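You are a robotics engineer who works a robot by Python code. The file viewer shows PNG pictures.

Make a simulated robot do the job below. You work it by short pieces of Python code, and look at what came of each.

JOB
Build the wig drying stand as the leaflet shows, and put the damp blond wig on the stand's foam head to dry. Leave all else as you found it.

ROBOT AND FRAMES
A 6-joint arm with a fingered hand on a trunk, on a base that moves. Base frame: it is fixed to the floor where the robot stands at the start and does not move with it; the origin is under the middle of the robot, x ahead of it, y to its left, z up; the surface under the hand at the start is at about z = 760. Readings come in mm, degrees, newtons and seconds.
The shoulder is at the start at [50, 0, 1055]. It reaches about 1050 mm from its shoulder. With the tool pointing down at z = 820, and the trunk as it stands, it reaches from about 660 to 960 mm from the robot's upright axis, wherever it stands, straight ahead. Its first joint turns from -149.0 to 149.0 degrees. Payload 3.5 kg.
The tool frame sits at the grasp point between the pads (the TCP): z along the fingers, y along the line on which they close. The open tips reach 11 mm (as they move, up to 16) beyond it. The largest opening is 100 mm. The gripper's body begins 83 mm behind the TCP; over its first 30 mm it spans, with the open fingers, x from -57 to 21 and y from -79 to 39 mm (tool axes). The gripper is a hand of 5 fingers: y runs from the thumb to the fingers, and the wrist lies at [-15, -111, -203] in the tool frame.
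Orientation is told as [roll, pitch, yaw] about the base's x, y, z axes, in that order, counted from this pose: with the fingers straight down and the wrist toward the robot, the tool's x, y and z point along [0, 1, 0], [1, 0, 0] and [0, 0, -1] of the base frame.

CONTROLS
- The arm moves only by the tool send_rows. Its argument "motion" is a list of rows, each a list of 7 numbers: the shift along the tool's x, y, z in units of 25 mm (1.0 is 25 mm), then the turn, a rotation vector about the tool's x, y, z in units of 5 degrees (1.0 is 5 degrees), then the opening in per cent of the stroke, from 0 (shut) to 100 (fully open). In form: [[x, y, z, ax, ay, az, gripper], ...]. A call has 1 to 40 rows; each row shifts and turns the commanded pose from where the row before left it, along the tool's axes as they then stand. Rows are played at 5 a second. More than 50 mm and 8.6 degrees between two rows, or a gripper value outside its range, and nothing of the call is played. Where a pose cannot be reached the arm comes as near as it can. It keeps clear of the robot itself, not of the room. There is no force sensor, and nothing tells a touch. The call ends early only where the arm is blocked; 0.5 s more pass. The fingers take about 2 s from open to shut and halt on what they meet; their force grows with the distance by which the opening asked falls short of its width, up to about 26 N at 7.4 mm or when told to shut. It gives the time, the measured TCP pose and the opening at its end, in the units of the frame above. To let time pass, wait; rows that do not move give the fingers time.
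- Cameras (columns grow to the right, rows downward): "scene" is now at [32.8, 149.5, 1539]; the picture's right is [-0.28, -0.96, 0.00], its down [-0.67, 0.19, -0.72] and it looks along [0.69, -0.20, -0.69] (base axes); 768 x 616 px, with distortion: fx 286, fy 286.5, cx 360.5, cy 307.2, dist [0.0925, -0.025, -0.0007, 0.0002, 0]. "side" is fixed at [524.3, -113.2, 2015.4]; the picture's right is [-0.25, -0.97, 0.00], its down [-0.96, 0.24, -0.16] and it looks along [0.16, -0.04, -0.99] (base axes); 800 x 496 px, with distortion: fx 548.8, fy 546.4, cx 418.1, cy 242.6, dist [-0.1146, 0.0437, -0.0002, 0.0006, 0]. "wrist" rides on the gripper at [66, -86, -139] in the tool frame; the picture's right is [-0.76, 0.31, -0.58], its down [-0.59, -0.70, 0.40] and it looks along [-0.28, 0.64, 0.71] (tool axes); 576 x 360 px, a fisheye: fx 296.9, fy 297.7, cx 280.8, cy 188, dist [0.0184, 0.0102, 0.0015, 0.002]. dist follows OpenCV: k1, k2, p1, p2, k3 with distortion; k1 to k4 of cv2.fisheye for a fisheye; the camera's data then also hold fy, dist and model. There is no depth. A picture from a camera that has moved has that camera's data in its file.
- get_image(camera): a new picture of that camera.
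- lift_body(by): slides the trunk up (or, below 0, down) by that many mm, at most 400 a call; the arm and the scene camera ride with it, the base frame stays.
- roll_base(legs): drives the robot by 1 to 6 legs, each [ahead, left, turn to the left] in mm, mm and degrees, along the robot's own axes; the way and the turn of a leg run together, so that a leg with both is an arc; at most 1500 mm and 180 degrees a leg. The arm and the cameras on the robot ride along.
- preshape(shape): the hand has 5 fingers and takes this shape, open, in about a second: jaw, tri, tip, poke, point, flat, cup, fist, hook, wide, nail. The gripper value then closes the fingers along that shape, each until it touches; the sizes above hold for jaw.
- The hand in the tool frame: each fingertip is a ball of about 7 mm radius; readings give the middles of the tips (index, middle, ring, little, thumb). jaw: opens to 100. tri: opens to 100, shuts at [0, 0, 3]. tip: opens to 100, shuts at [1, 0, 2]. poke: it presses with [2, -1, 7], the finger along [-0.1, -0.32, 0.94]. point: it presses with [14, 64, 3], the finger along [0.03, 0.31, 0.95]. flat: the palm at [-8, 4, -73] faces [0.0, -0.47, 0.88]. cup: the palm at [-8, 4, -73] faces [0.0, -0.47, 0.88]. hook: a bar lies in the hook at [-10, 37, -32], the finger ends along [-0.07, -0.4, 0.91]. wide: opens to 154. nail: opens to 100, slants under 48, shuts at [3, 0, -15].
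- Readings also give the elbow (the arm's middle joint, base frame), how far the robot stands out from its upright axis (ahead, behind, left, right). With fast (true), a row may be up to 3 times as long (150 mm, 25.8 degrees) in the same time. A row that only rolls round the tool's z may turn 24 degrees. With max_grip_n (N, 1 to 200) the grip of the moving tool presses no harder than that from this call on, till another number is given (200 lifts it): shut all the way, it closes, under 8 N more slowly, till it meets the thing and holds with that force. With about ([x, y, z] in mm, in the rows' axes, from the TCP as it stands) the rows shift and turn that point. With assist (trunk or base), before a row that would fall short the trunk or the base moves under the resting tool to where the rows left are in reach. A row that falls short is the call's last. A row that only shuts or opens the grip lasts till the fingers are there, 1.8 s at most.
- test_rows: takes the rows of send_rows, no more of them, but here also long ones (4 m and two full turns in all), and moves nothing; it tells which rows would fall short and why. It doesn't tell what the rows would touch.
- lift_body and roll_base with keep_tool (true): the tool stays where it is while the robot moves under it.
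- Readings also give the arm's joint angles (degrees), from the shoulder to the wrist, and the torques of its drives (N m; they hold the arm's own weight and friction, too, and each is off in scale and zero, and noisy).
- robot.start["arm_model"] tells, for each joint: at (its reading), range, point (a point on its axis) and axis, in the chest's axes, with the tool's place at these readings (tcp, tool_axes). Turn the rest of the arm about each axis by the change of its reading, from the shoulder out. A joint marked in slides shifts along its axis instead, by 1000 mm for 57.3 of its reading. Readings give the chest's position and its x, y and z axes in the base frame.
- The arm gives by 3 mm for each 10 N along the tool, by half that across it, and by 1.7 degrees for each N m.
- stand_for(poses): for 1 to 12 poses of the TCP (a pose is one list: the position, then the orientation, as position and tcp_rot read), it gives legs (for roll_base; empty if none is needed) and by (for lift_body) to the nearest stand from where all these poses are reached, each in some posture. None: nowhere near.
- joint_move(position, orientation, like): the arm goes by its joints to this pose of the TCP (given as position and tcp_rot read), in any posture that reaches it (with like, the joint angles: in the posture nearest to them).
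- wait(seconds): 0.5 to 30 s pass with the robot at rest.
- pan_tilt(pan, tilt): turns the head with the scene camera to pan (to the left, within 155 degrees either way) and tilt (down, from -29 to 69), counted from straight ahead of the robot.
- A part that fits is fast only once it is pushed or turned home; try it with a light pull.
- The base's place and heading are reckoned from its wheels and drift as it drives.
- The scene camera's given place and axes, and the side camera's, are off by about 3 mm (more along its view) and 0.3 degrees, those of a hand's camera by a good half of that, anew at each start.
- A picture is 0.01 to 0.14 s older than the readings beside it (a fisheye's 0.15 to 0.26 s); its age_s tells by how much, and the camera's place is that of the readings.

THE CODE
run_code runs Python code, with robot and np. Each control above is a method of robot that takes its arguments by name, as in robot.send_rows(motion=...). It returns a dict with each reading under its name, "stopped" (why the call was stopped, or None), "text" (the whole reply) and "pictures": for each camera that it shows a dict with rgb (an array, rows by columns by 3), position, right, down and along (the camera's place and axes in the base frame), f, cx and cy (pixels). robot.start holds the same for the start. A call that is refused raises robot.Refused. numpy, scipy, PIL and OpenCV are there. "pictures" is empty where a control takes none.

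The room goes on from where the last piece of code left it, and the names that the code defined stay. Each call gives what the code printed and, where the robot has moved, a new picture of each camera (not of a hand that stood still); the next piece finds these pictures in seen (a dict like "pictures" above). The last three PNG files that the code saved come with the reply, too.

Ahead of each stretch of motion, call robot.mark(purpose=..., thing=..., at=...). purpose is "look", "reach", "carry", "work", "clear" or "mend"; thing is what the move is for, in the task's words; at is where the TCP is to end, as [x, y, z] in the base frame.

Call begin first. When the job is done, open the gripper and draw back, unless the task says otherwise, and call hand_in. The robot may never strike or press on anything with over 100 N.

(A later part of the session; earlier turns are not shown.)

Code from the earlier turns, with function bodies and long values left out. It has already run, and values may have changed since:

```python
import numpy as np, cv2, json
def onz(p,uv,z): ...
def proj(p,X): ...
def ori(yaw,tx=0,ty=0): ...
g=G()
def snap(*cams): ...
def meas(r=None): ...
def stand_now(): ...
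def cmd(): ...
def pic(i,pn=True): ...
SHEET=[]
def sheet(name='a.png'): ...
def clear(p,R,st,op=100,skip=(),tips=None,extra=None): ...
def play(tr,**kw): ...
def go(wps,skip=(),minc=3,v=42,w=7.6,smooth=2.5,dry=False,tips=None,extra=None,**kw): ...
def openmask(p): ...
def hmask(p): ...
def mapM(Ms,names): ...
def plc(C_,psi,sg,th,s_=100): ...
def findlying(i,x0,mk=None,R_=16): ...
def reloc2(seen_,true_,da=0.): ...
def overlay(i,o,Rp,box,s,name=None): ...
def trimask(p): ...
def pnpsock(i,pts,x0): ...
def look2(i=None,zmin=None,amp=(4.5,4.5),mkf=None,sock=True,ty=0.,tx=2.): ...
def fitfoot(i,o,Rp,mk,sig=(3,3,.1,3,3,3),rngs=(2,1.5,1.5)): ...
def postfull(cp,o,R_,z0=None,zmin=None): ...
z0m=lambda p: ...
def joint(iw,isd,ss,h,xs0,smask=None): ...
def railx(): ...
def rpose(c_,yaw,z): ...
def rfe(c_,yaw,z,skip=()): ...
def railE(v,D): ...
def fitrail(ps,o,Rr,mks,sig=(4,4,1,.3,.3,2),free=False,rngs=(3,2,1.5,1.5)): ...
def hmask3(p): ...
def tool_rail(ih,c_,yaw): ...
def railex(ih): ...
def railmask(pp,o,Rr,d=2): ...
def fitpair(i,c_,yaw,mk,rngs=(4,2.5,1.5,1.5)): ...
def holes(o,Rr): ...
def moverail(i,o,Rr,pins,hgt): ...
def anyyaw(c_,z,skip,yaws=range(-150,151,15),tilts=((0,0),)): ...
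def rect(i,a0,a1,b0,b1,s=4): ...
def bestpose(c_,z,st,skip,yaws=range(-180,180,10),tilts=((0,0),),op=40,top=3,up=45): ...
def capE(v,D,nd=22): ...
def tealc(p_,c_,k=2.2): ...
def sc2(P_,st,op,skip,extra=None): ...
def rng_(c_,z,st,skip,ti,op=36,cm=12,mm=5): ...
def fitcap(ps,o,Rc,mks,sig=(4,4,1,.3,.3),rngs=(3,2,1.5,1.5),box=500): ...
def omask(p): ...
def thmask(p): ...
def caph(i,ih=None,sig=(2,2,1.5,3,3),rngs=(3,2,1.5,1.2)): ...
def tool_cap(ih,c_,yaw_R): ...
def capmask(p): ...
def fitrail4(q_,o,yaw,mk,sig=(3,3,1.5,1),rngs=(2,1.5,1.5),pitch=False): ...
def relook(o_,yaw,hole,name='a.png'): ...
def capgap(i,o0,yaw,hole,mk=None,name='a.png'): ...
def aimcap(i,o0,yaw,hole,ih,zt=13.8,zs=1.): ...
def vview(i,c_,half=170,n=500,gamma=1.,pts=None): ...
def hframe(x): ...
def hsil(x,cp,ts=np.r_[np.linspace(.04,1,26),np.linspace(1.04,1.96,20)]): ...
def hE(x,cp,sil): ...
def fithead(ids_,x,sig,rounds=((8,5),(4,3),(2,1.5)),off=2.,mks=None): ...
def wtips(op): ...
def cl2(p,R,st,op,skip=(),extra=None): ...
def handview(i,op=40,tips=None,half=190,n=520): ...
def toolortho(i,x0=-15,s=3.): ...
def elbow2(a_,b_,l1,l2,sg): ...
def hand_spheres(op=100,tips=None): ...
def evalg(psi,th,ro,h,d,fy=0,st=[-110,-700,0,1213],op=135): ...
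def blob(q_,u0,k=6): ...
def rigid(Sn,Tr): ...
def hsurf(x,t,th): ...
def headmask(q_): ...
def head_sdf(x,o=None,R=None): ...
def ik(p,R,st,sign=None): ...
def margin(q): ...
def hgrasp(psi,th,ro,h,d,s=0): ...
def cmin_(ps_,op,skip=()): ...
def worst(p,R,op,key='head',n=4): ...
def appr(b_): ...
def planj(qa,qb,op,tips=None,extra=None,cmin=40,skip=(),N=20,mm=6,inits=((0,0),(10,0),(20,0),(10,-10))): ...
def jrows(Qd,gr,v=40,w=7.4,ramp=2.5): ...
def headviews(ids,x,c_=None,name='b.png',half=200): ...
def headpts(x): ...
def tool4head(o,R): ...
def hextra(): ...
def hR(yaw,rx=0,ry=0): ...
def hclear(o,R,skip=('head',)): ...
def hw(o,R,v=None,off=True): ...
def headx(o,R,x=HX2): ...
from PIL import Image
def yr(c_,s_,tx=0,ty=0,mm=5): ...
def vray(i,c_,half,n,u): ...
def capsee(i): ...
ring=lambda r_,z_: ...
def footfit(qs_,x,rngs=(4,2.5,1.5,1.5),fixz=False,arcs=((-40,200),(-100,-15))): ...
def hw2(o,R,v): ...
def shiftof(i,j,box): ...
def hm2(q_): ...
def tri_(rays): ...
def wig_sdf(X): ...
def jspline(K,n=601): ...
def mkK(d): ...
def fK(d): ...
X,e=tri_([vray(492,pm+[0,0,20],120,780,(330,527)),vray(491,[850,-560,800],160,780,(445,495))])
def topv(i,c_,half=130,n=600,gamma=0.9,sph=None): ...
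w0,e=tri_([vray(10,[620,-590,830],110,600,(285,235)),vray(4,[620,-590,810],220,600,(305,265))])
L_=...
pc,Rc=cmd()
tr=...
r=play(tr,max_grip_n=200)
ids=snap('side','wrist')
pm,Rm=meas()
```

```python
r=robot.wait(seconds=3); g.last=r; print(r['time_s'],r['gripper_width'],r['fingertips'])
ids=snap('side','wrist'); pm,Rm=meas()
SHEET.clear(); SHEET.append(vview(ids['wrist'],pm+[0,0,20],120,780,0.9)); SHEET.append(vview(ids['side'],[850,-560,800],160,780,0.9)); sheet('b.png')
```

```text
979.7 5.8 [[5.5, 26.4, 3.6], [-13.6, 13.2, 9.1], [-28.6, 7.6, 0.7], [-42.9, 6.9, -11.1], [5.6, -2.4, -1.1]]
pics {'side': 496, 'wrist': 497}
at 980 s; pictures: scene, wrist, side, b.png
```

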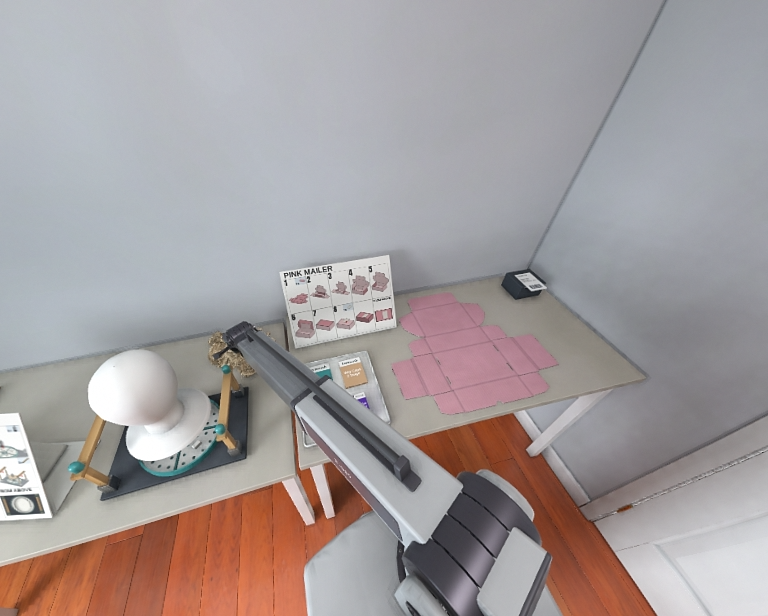

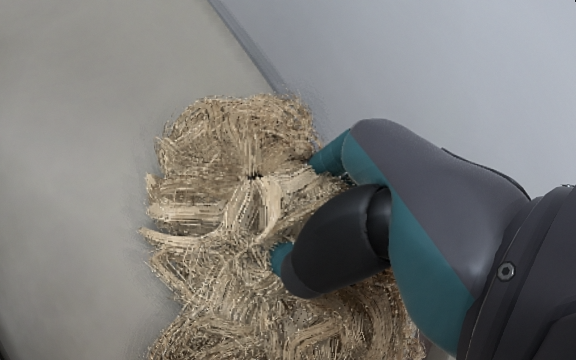

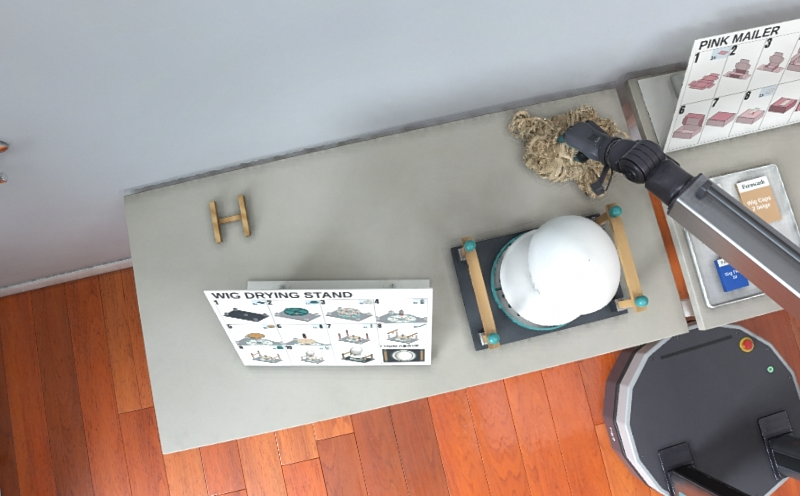

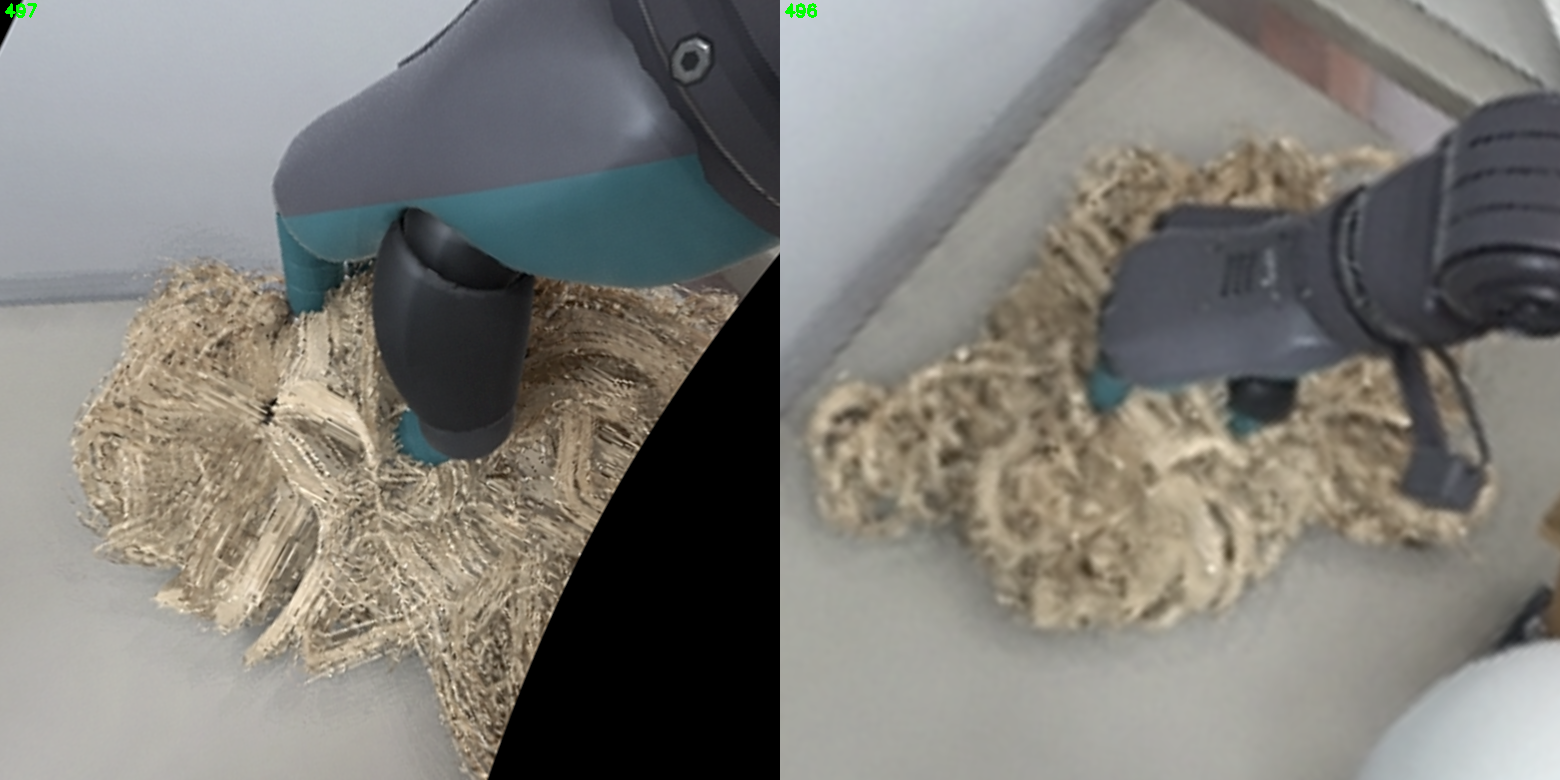

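```python
robot.mark(purpose='carry',thing='blond wig',at=[566,-408,1170])
r=go([(np.array([840,-551,830.]),ori(27,-4),0,8),(np.array([838,-548,900.]),ori(27,-3),0,15)],skip=('wig',))
print(r['fingertips'],r['gripper_width'])
tp=np.array(r['fingertips'])
if tp[0,1]-tp[4,1]>12:
    r=go([(np.array([830,-543,1030.]),ori(30,-1),0,22)],skip=('wig',)); print(r['fingertips'])
ids=snap('side','scene','wrist'); pm,Rm=meas()
SHEET.clear(); SHEET.append(vview(ids['side'],pm-[0,0,80],180,780,0.9)); SHEET.append(vview(ids['scene'],pm-[0,0,80],180,780,0.9)); sheet('b.png')
```

```text
rows 13 margin 7.2 jump 1 qmin [-28.  74.   0.  17.  -1. -41.   1.] qmax [-27.  81.   0.  18.  -1. -33.   2.] {'table': 23, 'postBR': 41, 'railR': 26, 'capBR': 37}
t 982.4 at [ 836.5 -548.4  898.9] err [-1.5 -0.4 -1.1] rerr [-0.    0.22  0.11] w 5.8 F [ 0.2  0.  -1.5] t6 0.09
[[5.5, 26.4, 3.6], [-13.6, 13.2, 9.1], [-28.6, 7.6, 0.7], [-42.9, 6.9, -11.1], [5.3, -1.0, -0.1]] 5.8
rows 10 margin 14.2 jump 2 qmin [-28.  82.   0.  16.  -1. -53.  -2.] qmax [-28.  91.   0.  17.   1. -42.   1.] {}
t 984.9 at [ 827.7 -542.6 1030.2] err [-2.3  0.4  0.2] rerr [ 0.17  0.1  -0.39] w 5.2 F [ 0.1 -0.1 -1. ] t6 0.09
[[5.5, 26.4, 3.6], [-13.6, 13.2, 9.1], [-27.7, 6.2, 1.2], [-42.9, 6.9, -11.1], [5.3, -1.0, -0.1]]
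pics {'side': 498, 'scene': 499, 'wrist': 500}
at 986 s; pictures: scene, wrist, side, b.png
```

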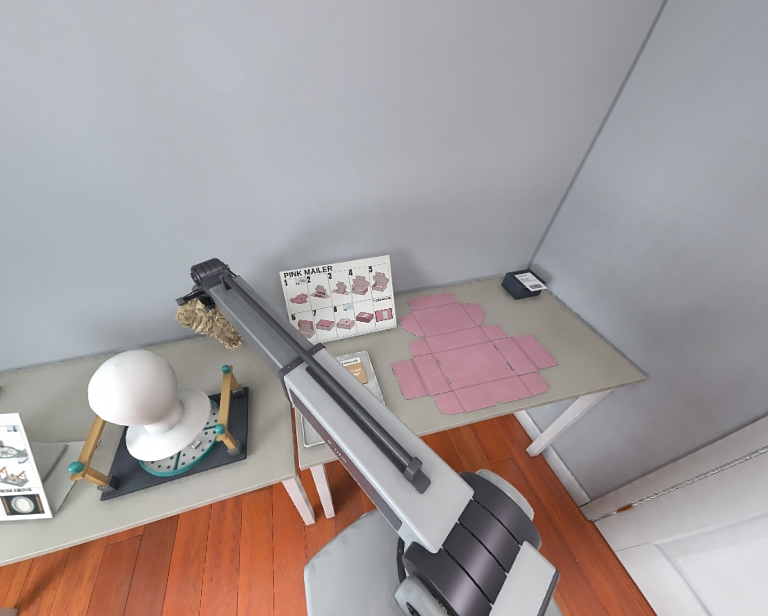

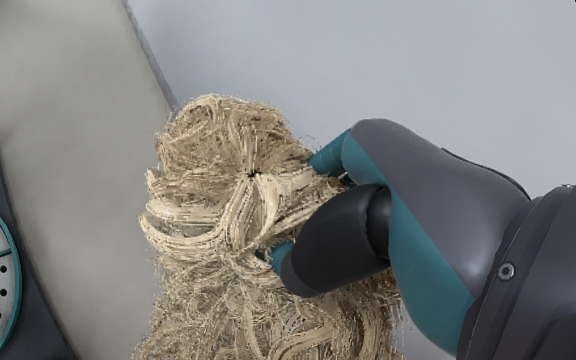

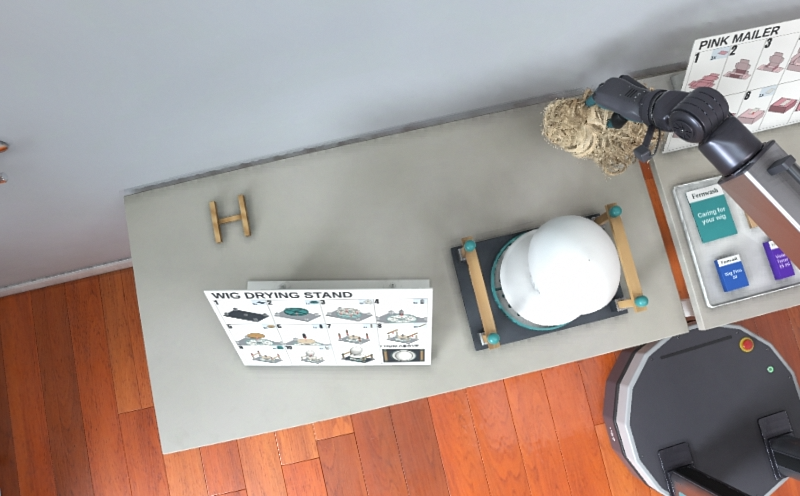

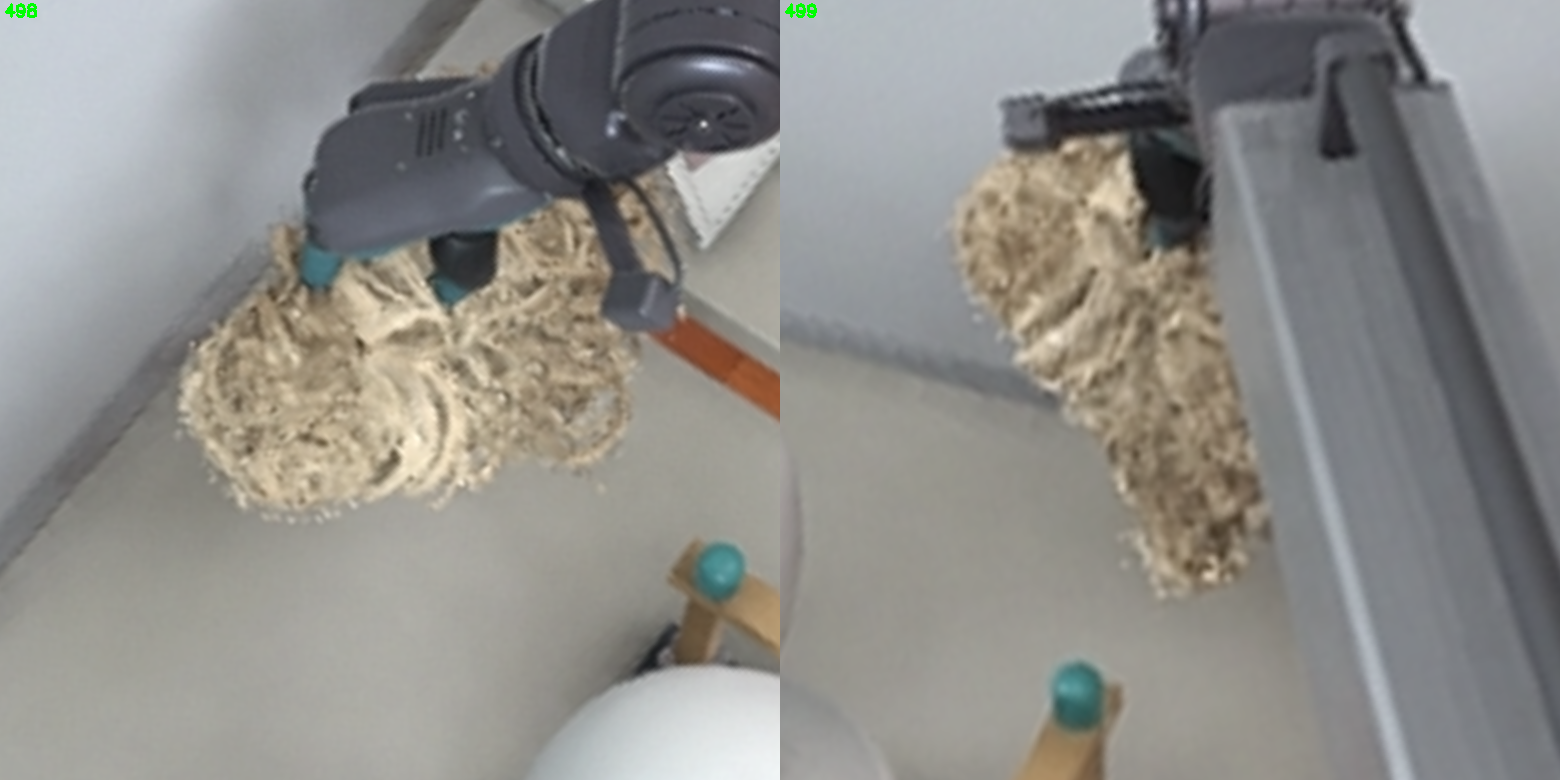

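```python
robot.mark(purpose='mend',thing='blond wig',at=[803,-526,832])
R_=ori(27,0)
r=go([(np.array([806,-528,975.]),R_,0,18),(np.array([803,-526,900.]),R_,0,20),(np.array([803,-526,832.]),R_,0,16)],skip=('wig',),minc=15)
pc,Rc=cmd()
tr=[(pc+[0,0,dz],Rc,90/1.54) for dz in (0,0,0,2,6,14,26,42,60,76,86,90,90)]
r=play(tr); print(r['fingertips'])
ids=snap('side','scene','wrist'); pm,Rm=meas()
SHEET.clear(); SHEET.append(vview(ids['side'],[830,-550,790],200,780,0.9)); SHEET.append(vview(ids['scene'],[830,-550,790],200,780,0.9)); sheet('b.png')
```

```text
rows 15 margin 13.1 jump 2 qmin [-30.  77.   0.  16.  -4. -53.  -2.] qmax [-28.  91.   0.  17.   1. -40.   6.] {'table': 60, 'head': 46, 'postBR': 53, 'railR': 49, 'capBR': 40}
t 989.2 at [ 803.2 -525.8  831.6] err [ 0.2  0.2 -0.4] rerr [ 0.23 -0.22  0.  ] w 5.1 F [-0.2  0.  -0.9] t6 0.04
t 993.0 at [ 802.4 -527.2  921.3] err [-0.6 -1.2 -0.7] rerr [ 0.23 -0.22 -0.1 ] w 92.6 F [ 0.1 -0.1  0.5] t6 0.03
[[6.0, 50.9, 0.5], [-11.0, 52.1, 4.4], [-27.2, 51.6, -0.2], [-43.3, 49.9, -18.9], [0.2, -53.1, 3.1]]
pics {'side': 501, 'scene': 502, 'wrist': 503}
at 993 s; pictures: scene, wrist, side, b.png
```

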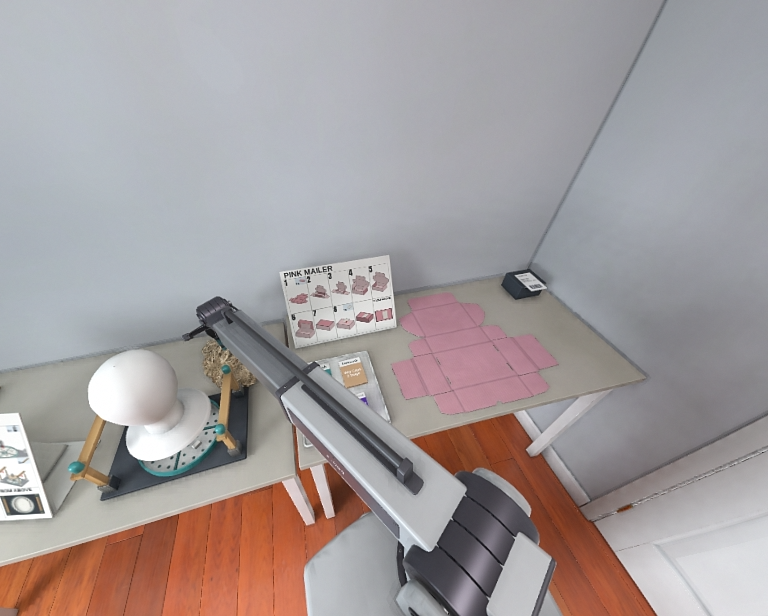

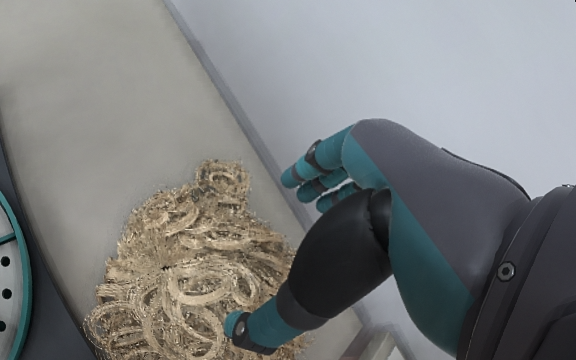

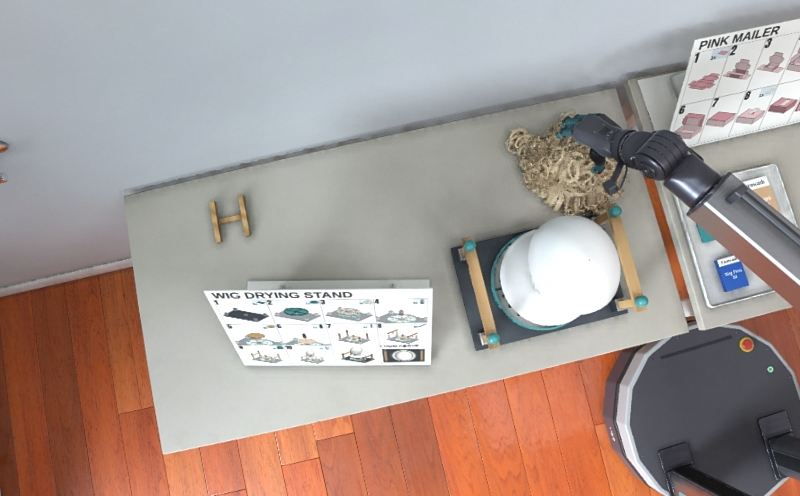

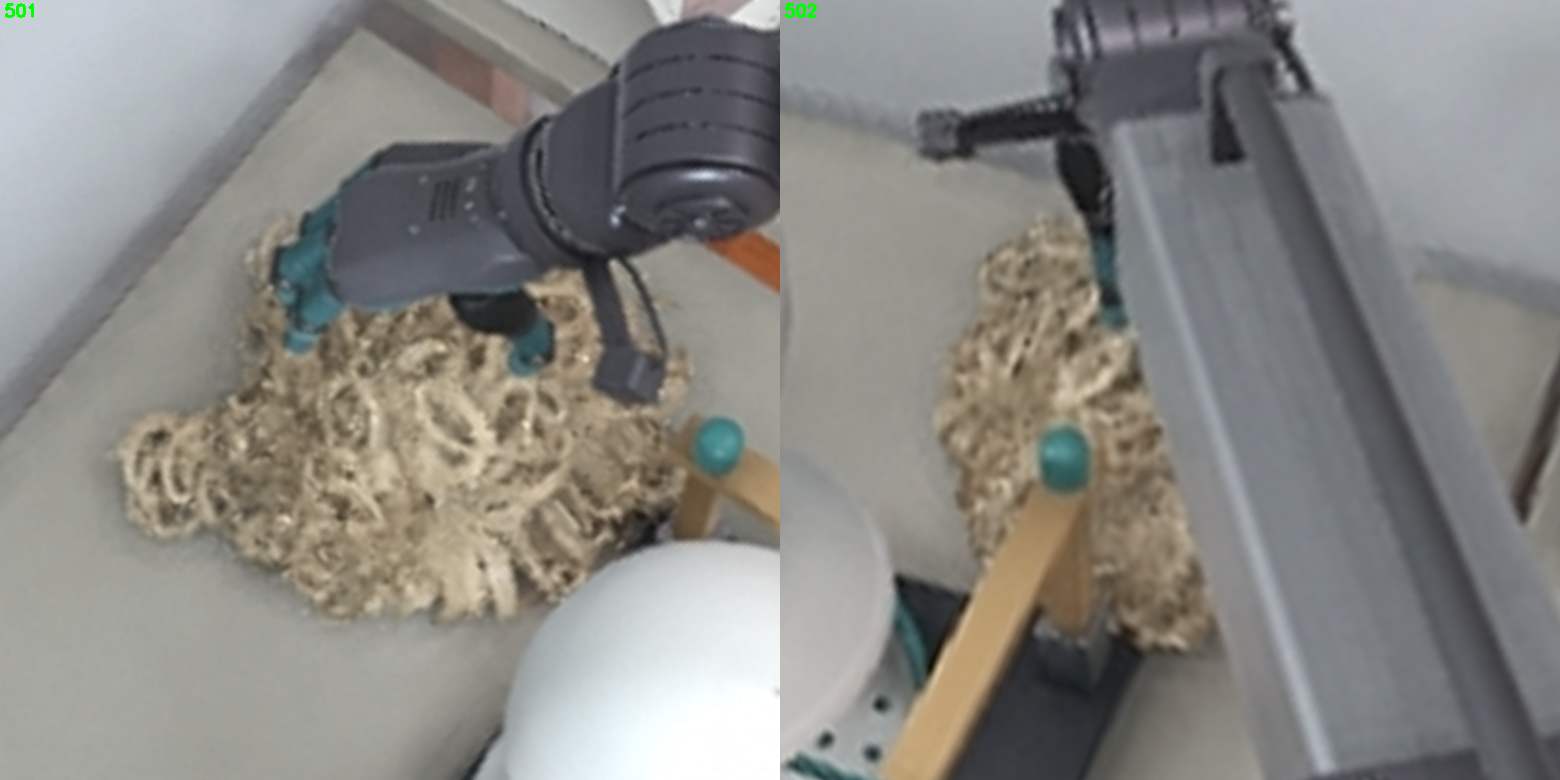

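```python
def pray(i,u):
    q_=pic(i); cp=np.array(q_['position']); X=np.ravel(onz(q_,np.array(u,float),800)); d=X-cp; return cp,d/np.linalg.norm(d)
Xw,e=tri_([pray(503,(167,268)),vray(501,[830,-550,790],200,780,(437,510))]); print(Xw,e)
def topg(i,c_,half=220,n=800,z=785,gamma=0.9):
    im=topv(i,np.array([c_[0],c_[1],z]),half,n,gamma)
    for x in range(int(np.ceil((c_[0]-half)/50))*50,int(c_[0]+half),50):
        v=int((c_[0]+half-x)/(2*half)*n); cv2.line(im,(0,v),(12,v),(255,0,0),1); cv2.putText(im,str(x),(14,v+4),0,0.4,(255,0,0),1)
    for y in range(int(np.ceil((c_[1]-half)/50))*50,int(c_[1]+half),50):
        u=int((c_[1]+half-y)/(2*half)*n); cv2.line(im,(u,n-12),(u,n),(255,0,0),1); cv2.putText(im,str(y),(u-16,n-16),0,0.4,(255,0,0),1)
    return im
L_=[topg(501,(820,-550)),topg(503,(820,-550)),topg(502,(820,-550)),topg(465,(860,-560))]
Image.fromarray(np.vstack([np.hstack(L_[:2]),np.hstack(L_[2:])])).save('b.png')
```

```text
[ 770.18 -501.6   819.02] [3.8, 3.8]
at 993 s; pictures: b.png
```

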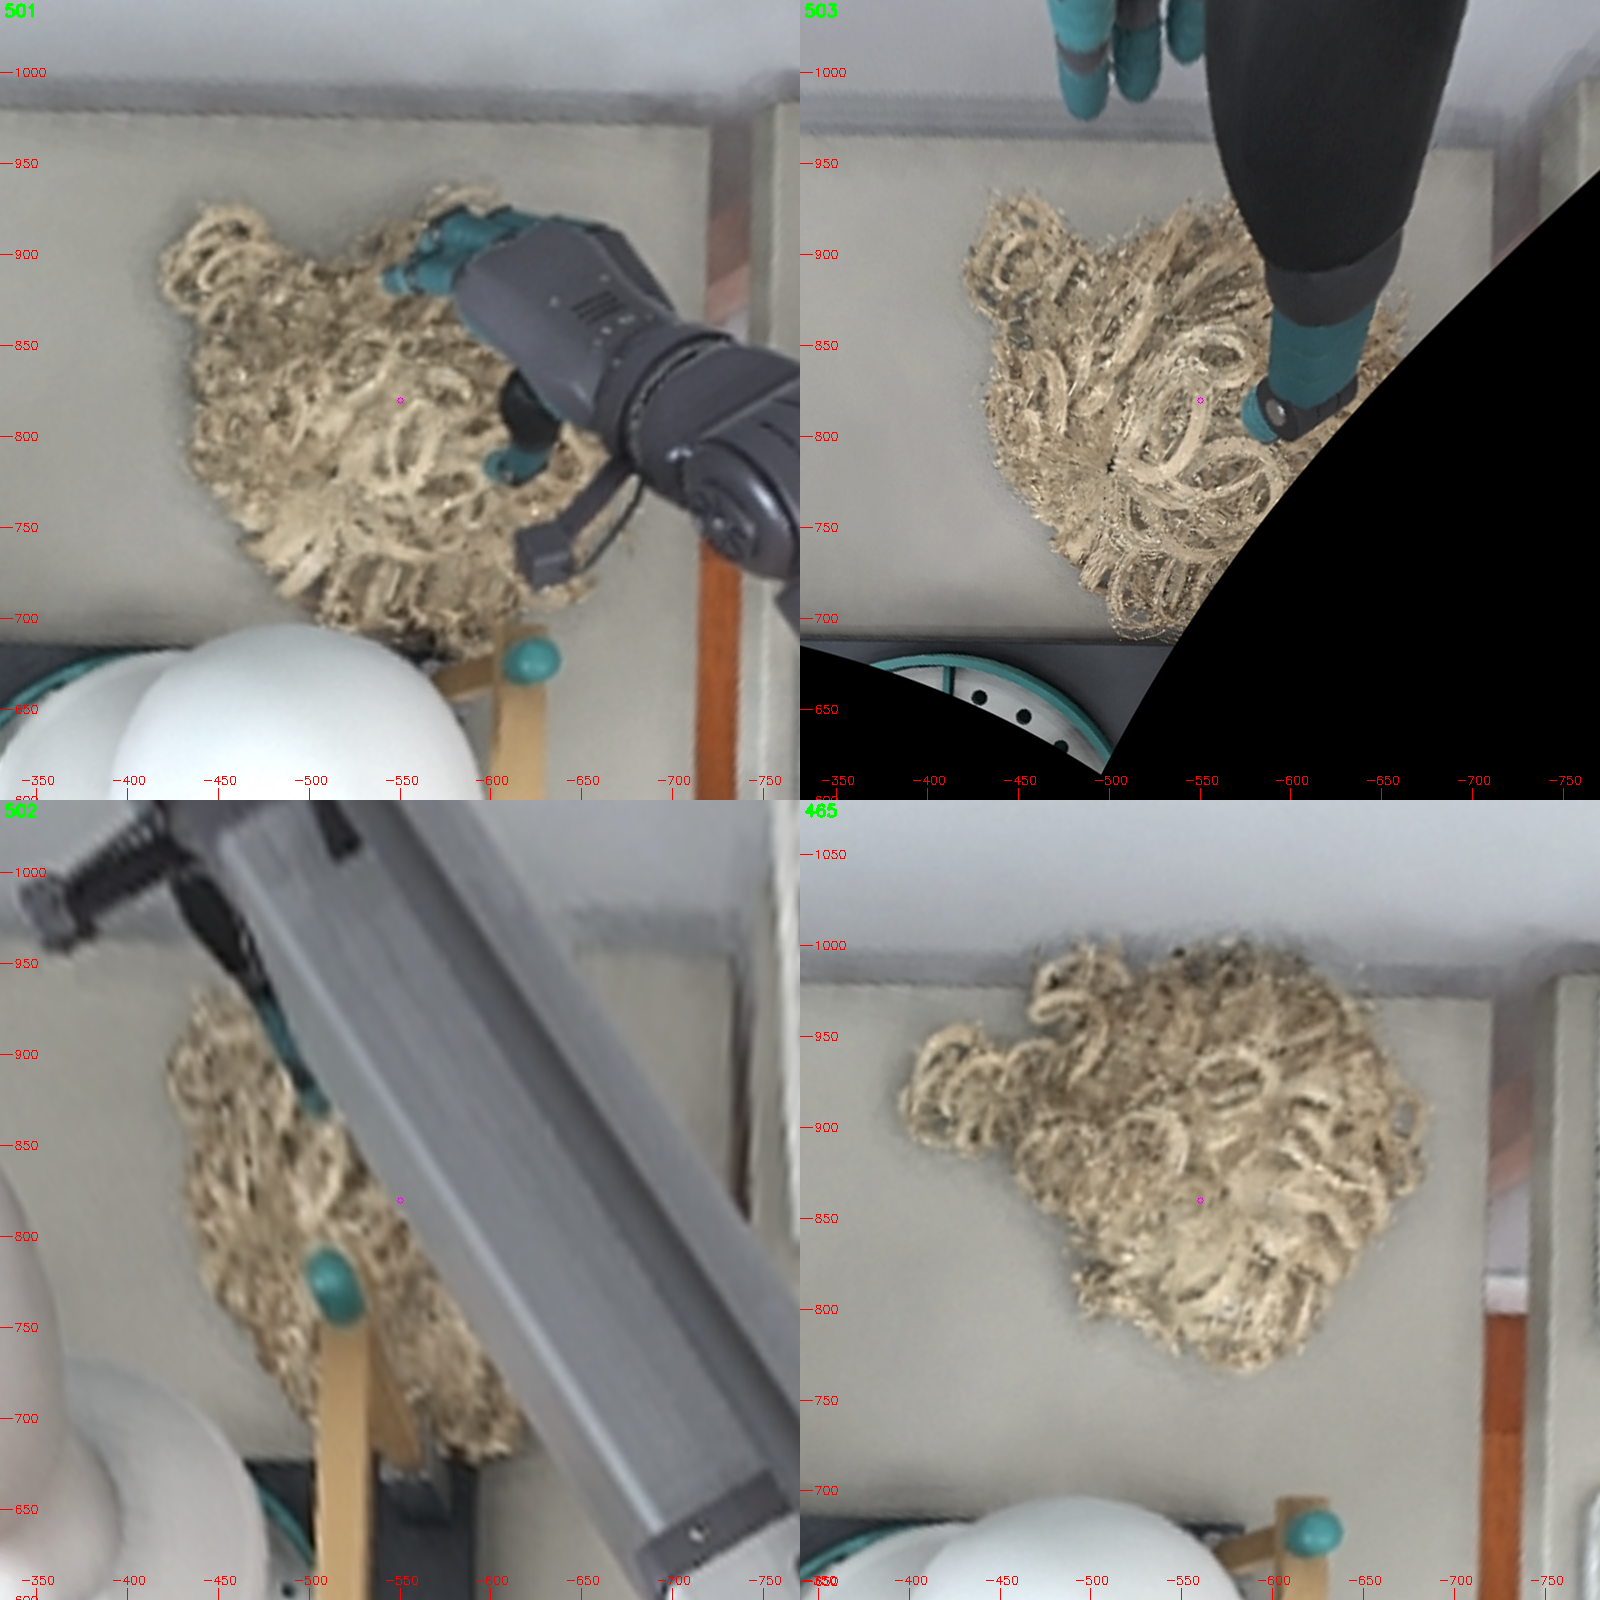

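```python
st=stand_now()
for yaw in (25,32,40):
    for tx in (-6,-10,-14):
        p=np.array([864,-584,780.]); R=ori(yaw,tx); cl=clear(p,R,st,75,('wig',)); print(yaw,tx,'m',round(margin(ik(p,R,st)[0])),{k:round(v) for k,v in cl.items() if v<45})
robot.mark(purpose='mend',thing='blond wig',at=[864,-584,780])
R_=ori(30,-9)
r=go([(np.array([850,-570,890.]),R_,78/1.54,22),(np.array([864,-584,845.]),R_,76/1.54,18)],skip=('wig',),minc=15)
ids=snap('side','wrist')
L_=[topg(ids['side'],(840,-570),160),topg(ids['wrist'],(840,-570),160,z=780)]
Image.fromarray(np.hstack(L_)).save('b.png')
```

```text
25 -6 m 5 {'table': 4, 'railR': 43}
25 -10 m 8 {'table': 1, 'postBR': 45, 'railR': 35}
25 -14 m 11 {'table': -2, 'postBR': 37, 'railR': 29, 'capBR': 42}
32 -6 m 4 {'table': 4, 'railR': 42}
32 -10 m 7 {'table': 1, 'railR': 35}
32 -14 m 10 {'table': -2, 'postBR': 41, 'railR': 31}
40 -6 m 2 {'table': 4}
40 -10 m 5 {'table': 1, 'railR': 42}
40 -14 m 8 {'table': -2, 'railR': 40}
rows 10 margin 13.1 jump 4 qmin [-30.  76.   0.  16.  -3. -46. -11.] qmax [-24.  83.   0.  17.   8. -31.   5.] {'table': 67, 'wall': 69, 'head': 47, 'postBR': 62, 'railR': 55, 'capBR': 52}
t 995.3 at [ 862.  -582.8  845.2] err [-2.   1.2  0.2] rerr [-0.1   0.17  0.  ] w 77.5 F [ 0.8  0.3 -0.8] t6 0.04
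pics {'side': 504, 'wrist': 505}
at 995 s; pictures: scene, wrist, side, b.png
```

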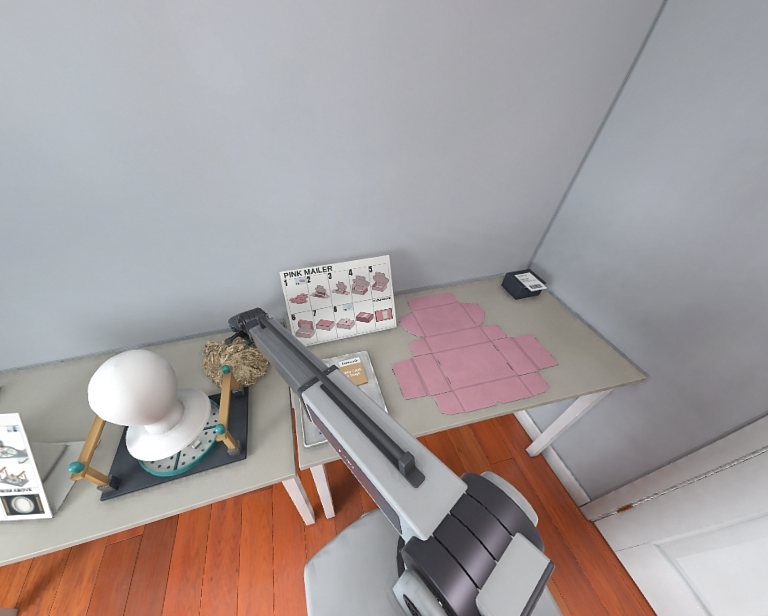

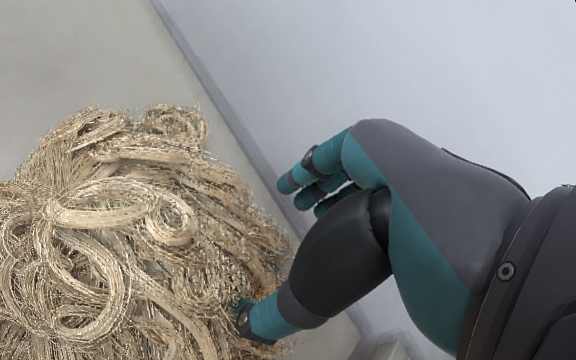

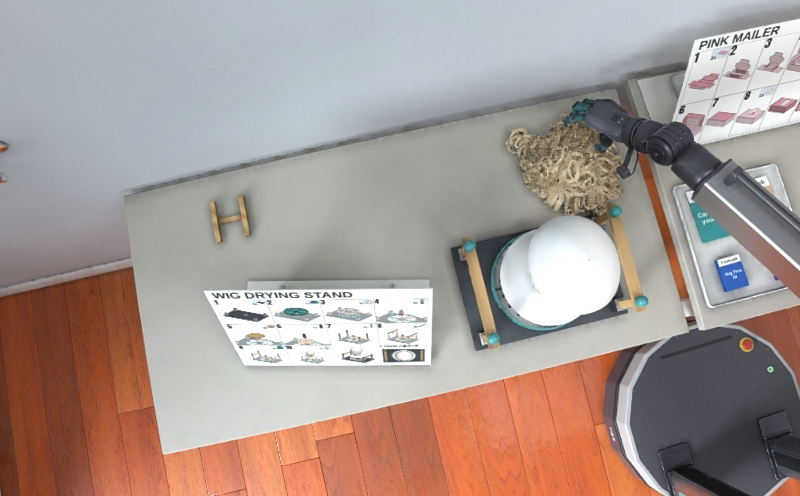

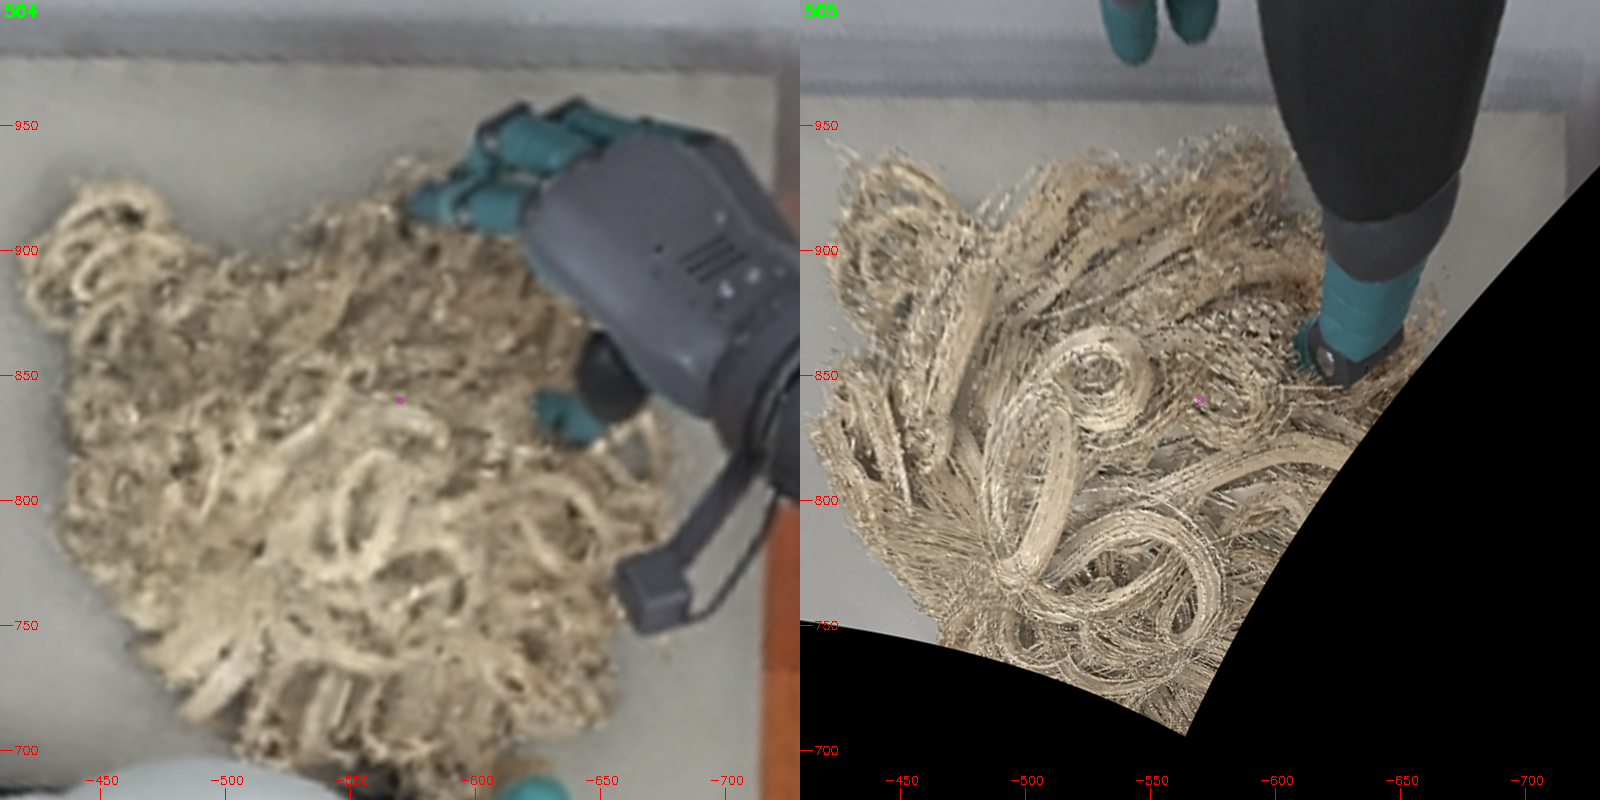

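```python
from scipy.ndimage import gaussian_filter
def hmask(q_):
    rgb=q_['rgb'].astype(np.float32); m=(gaussian_filter(rgb[...,0]-rgb[...,2],1.2)>16)&(gaussian_filter(rgb[...,0]-rgb[...,1],1.2)<40)&(gaussian_filter(rgb[...,0]-rgb[...,1],1.2)>4); return m.astype(np.float32)
def sweep(ids_,c_,half=150,zs=np.arange(762,875,3.),res=1.5,win=7.):
    n=int(2*half/res); t=np.linspace(half,-half,n); Xg,Yg=np.meshgrid(t,t,indexing='ij'); qs=[pic(i) for i in ids_]; G=[]
    for q_ in qs:
        d=np.linalg.norm(np.array(q_['position'])-[c_[0],c_[1],810]); s=max(0.3,1.3/(d/q_['f'])); gr=q_['rgb'].astype(np.float32).mean(2); G.append((gaussian_filter(gr,s)-gaussian_filter(gr,s*5+1),hmask(q_)))
    S=[]
    for z in zs:
        P=np.stack([c_[0]+Xg,c_[1]+Yg,0*Xg+z],-1).reshape(-1,3); W=[]
        for q_,(gr,m) in zip(qs,G):
            u=proj(q_,P).reshape(n,n,2).astype(np.float32); W.append((cv2.remap(gr,u[...,0],u[...,1],cv2.INTER_LINEAR),cv2.remap(m,u[...,0],u[...,1],cv2.INTER_LINEAR)))
        sc=0
        for a_ in range(len(W)):
            for b_ in range(a_):
                m=W[a_][1]*W[b_][1]; A,B=W[a_][0]*m,W[b_][0]*m; f=lambda v:gaussian_filter(v,win/res)
                sc=sc+f(A*B)/np.sqrt((f(A*A)+3)*(f(B*B)+3))*f(m)
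        S.append(sc)
    S=gaussian_filter(np.array(S),(0.8,1,1)); return zs[S.argmax(0)],S.max(0),t
ids=snap('scene')
Z,Cf,t=sweep([503,505,504,ids['scene']],(810,-545))
k=np.arange(5,len(t),10); print('      '+' '.join('%4d'%(-545+t[j]) for j in k))
for i in k: print('%5d '%(810+t[i])+' '.join('%4d'%Z[i,j] if Cf[i,j]>0.3 else '   .' for j in k))
```

```text
pics {'scene': 506}
      -402 -417 -432 -447 -462 -477 -492 -508 -523 -538 -553 -568 -583 -598 -613 -628 -643 -658 -673 -688
  952    .    .    .    .    .    .    .    .    .    .    .    .    .    .    .    .    .    .    .    .
  937    .    .    .    .    .    .    .    .    .    .    .    .    .    .    .    .    .    .    .    .
  922    .    .    .  771  792  789  762  765  771    .  792    .    .    .    .    .    .    .    .    .
  907    .  762  777  774  795  792  783  777    .  762  801    .    .    .    .    .    .    .    .    .
  892    .  771  780  777  783  789  792    .    .  762  795  795    .    .    .    .    .    .    .    .
  877    .  783  783  786  768    .  780  762  762  831  798  798  807    .    .    .    .    .    .    .
  862    .    .  786  786  798  762  780  798  762  831  786  822  762  762    .    .    .    .    .    .
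  846    .    .  786  798  801  807  804  807  828  837  786  786  840    .    .    .    .    .    .    .
  831    .    .  786  786  804  846  804  861  825  840  846  771  843  771  765  762    .    .    .    .
  816    .    .  783  789  825  831  834  849  825  843  852  852  846  846  774  780    .    .    .    .
  801    .    .  783  765  825  828  834  840  849  849  855  858  861  840  828  819  762    .    .    .
  786    .    .    .  816  822  825  825  834  849  852  855  843  840  834  831  828  765    .    .    .
  771    .    .    .  813  816  819  819  822  852  852  849  843  834  831  828  831    .    .    .    .
  756    .    .    .    .  801  801  780  834  852  852  852  843  843  828  822    .    .    .    .    .
  741    .    .    .    .  774  774  813  819  822  840  852  843  813  825  810  789    .    .    .    .
  726    .    .    .    .    .  798  798  819  819  828  828  807  810  813  813    .    .    .    .    .
  711    .    .    .    .    .    .  819  819  819  825  825  765  765  801  801  792    .    .    .    .
  696    .    .    .    .    .    .  822  822  849    .    .  810  777  801  804    .    .    .    .    .
  681    .    .    .    .    .    .    .    .    .    .    .    .  837  786    .    .    .    .    .    .
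  666    .    .    .    .    .    .    .    .    .    .  837  834    .    .    .    .    .    .    .    .
at 995 s; pictures: none, as the robot has not moved
```

```python
st=stand_now()
for c_ in ((800,-565),(808,-572)):
  for yaw in (15,25,35,45):
    for tx in (8,4,0):
      for ty in (0,-8,8):
        p=np.array([*c_,806.]); R=ori(yaw,tx,ty); cl=clear(p,R,st,92,('wig',)); m_=margin(ik(p,R,st)[0])
        v=min(cl[k] for k in ('capBR','railR','postBR','head'))
        if m_>3 and v>18: print(c_,yaw,tx,ty,'m',round(m_),{k:round(v) for k,v in cl.items() if v<45},R[:,2].round(2))
```

```text
(800, -565) 15 8 0 m 10 {'table': 27, 'railR': 42, 'capBR': 42} [-0.13 -0.04 -0.99]
(800, -565) 15 8 -8 m 7 {'table': 28, 'railR': 44, 'capBR': 41} [-0.1  -0.17 -0.98]
(800, -565) 15 8 8 m 12 {'table': 25, 'railR': 44, 'capBR': 41} [-0.17  0.1  -0.98]
(800, -565) 15 4 0 m 14 {'table': 30, 'postBR': 41, 'railR': 31, 'capBR': 32} [-0.07 -0.02 -1.  ]
(800, -565) 15 4 -8 m 11 {'table': 32, 'postBR': 40, 'railR': 34, 'capBR': 29} [-0.03 -0.15 -0.99]
(800, -565) 15 4 8 m 16 {'table': 29, 'postBR': 40, 'railR': 32, 'capBR': 29} [-0.1   0.12 -0.99]
(800, -565) 15 0 0 m 18 {'table': 34, 'postBR': 31, 'railR': 22, 'capBR': 23} [ 0.  0. -1.]
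(800, -565) 25 8 0 m 10 {'table': 27, 'postBR': 39, 'railR': 31, 'capBR': 29} [-0.13 -0.06 -0.99]
(800, -565) 25 8 -8 m 9 {'table': 28, 'postBR': 38, 'railR': 28, 'capBR': 30} [-0.07 -0.18 -0.98]
(800, -565) 25 8 8 m 10 {'table': 25, 'postBR': 45, 'railR': 39, 'capBR': 34} [-0.18  0.07 -0.98]
(800, -565) 25 4 -8 m 13 {'table': 32, 'postBR': 28, 'railR': 19, 'capBR': 21} [-0.   -0.16 -0.99]
(800, -565) 25 4 8 m 14 {'table': 29, 'postBR': 33, 'railR': 29, 'capBR': 23} [-0.12  0.1  -0.99]
(800, -565) 35 8 0 m 9 {'table': 27, 'postBR': 30, 'railR': 25, 'capBR': 19} [-0.11 -0.08 -0.99]
(800, -565) 35 8 8 m 7 {'table': 25, 'postBR': 42, 'railR': 38, 'capBR': 32} [-0.19  0.03 -0.98]
(800, -565) 35 4 8 m 11 {'table': 29, 'postBR': 33, 'railR': 29, 'capBR': 22} [-0.14  0.07 -0.99]
(800, -565) 45 8 8 m 4 {'table': 25, 'postBR': 45, 'railR': 39, 'capBR': 35} [-0.2   0.   -0.98]
(800, -565) 45 4 8 m 8 {'table': 29, 'postBR': 38, 'railR': 31, 'capBR': 28} [-0.15  0.05 -0.99]
(800, -565) 45 0 8 m 11 {'table': 33, 'postBR': 32, 'railR': 25, 'capBR': 24} [-0.1   0.1  -0.99]
(808, -572) 15 8 0 m 9 {'table': 27, 'railR': 44} [-0.13 -0.04 -0.99]
(808, -572) 15 8 -8 m 6 {'table': 28, 'railR': 44} [-0.1  -0.17 -0.98]
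(808, -572) 15 8 8 m 11 {'table': 25} [-0.17  0.1  -0.98]
(808, -572) 15 4 0 m 13 {'table': 30, 'postBR': 43, 'railR': 33, 'capBR': 35} [-0.07 -0.02 -1.  ]
(808, -572) 15 4 -8 m 10 {'table': 32, 'railR': 35, 'capBR': 37} [-0.03 -0.15 -0.99]
(808, -572) 15 4 8 m 15 {'table': 29, 'postBR': 44, 'railR': 37, 'capBR': 34} [-0.1   0.12 -0.99]
(808, -572) 15 0 0 m 17 {'table': 34, 'postBR': 33, 'railR': 22, 'capBR': 25} [ 0.  0. -1.]
(808, -572) 15 0 -8 m 14 {'table': 35, 'postBR': 36, 'railR': 26, 'capBR': 25} [ 0.04 -0.13 -0.99]
(808, -572) 15 0 8 m 18 {'table': 33, 'postBR': 32, 'railR': 25, 'capBR': 23} [-0.04  0.13 -0.99]
(808, -572) 25 8 0 m 9 {'table': 27, 'postBR': 43, 'railR': 34, 'capBR': 33} [-0.13 -0.06 -0.99]
(808, -572) 25 8 -8 m 8 {'table': 28, 'postBR': 39, 'railR': 28, 'capBR': 31} [-0.07 -0.18 -0.98]
(808, -572) 25 8 8 m 9 {'table': 25, 'railR': 45, 'capBR': 41} [-0.18  0.07 -0.98]
(808, -572) 25 4 0 m 13 {'table': 30, 'postBR': 31, 'railR': 23, 'capBR': 22} [-0.06 -0.03 -1.  ]
(808, -572) 25 4 8 m 13 {'table': 29, 'postBR': 40, 'railR': 34, 'capBR': 30} [-0.12  0.1  -0.99]
(808, -572) 25 0 8 m 17 {'table': 33, 'postBR': 29, 'railR': 24, 'capBR': 19} [-0.06  0.13 -0.99]
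(808, -572) 35 8 0 m 7 {'table': 27, 'postBR': 35, 'railR': 30, 'capBR': 26} [-0.11 -0.08 -0.99]
(808, -572) 35 8 8 m 6 {'table': 25, 'railR': 44, 'capBR': 40} [-0.19  0.03 -0.98]
(808, -572) 35 4 8 m 10 {'table': 29, 'postBR': 41, 'railR': 34, 'capBR': 31} [-0.14  0.07 -0.99]
(808, -572) 35 0 8 m 14 {'table': 33, 'postBR': 32, 'railR': 25, 'capBR': 23} [-0.08  0.11 -0.99]
(808, -572) 45 8 0 m 6 {'table': 27, 'postBR': 34, 'railR': 29, 'capBR': 24} [-0.1  -0.1  -0.99]
(808, -572) 45 4 8 m 6 {'table': 29, 'railR': 39, 'capBR': 38} [-0.15  0.05 -0.99]
(808, -572) 45 0 8 m 10 {'table': 33, 'postBR': 42, 'railR': 33, 'capBR': 34} [-0.1   0.1  -0.99]
at 995 s; pictures: none, as the robot has not moved
```

```python
robot.mark(purpose='mend',thing='blond wig',at=[803,-567,812])
R_=ori(25,4,8)
r=go([(np.array([856,-582,880.]),ori(29,-6,2),90/1.54,16),(np.array([812,-572,890.]),R_,96/1.54,20),(np.array([804,-567,860.]),R_,96/1.54,16),(np.array([803,-567,812.]),R_,96/1.54,13)],skip=('wig',),minc=15,w=5)
ids=snap('side','wrist'); print(r['fingertips']); pm,Rm=meas()
SHEET.clear(); SHEET.append(vview(ids['wrist'],pm+[0,0,20],120,780,0.9)); SHEET.append(topg(ids['side'],(810,-550),160,780,z=800)); sheet('b.png')
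```

```text
rows 14 margin 13.4 jump 4 qmin [-26.  75.   0.  16.   8. -47. -11.] qmax [-24.  81.   0.  17.   8. -31.  -0.] {'table': 35, 'wall': 69, 'postBR': 39, 'railR': 36, 'capBR': 28}
t 998.2 at [ 800.1 -567.4  811. ] err [-2.9 -0.4 -1. ] rerr [0.32 0.26 0.07] w 96.6 F [-0.3 -0.2  0.4] t6 0.03
pics {'side': 507, 'wrist': 508}
[[6.1, 54.3, 0.9], [-11.1, 55.0, 3.4], [-26.5, 55.9, -0.8], [-43.0, 52.0, -20.4], [-0.6, -55.4, 3.1]]
at 998 s; pictures: scene, wrist, side, b.png
```

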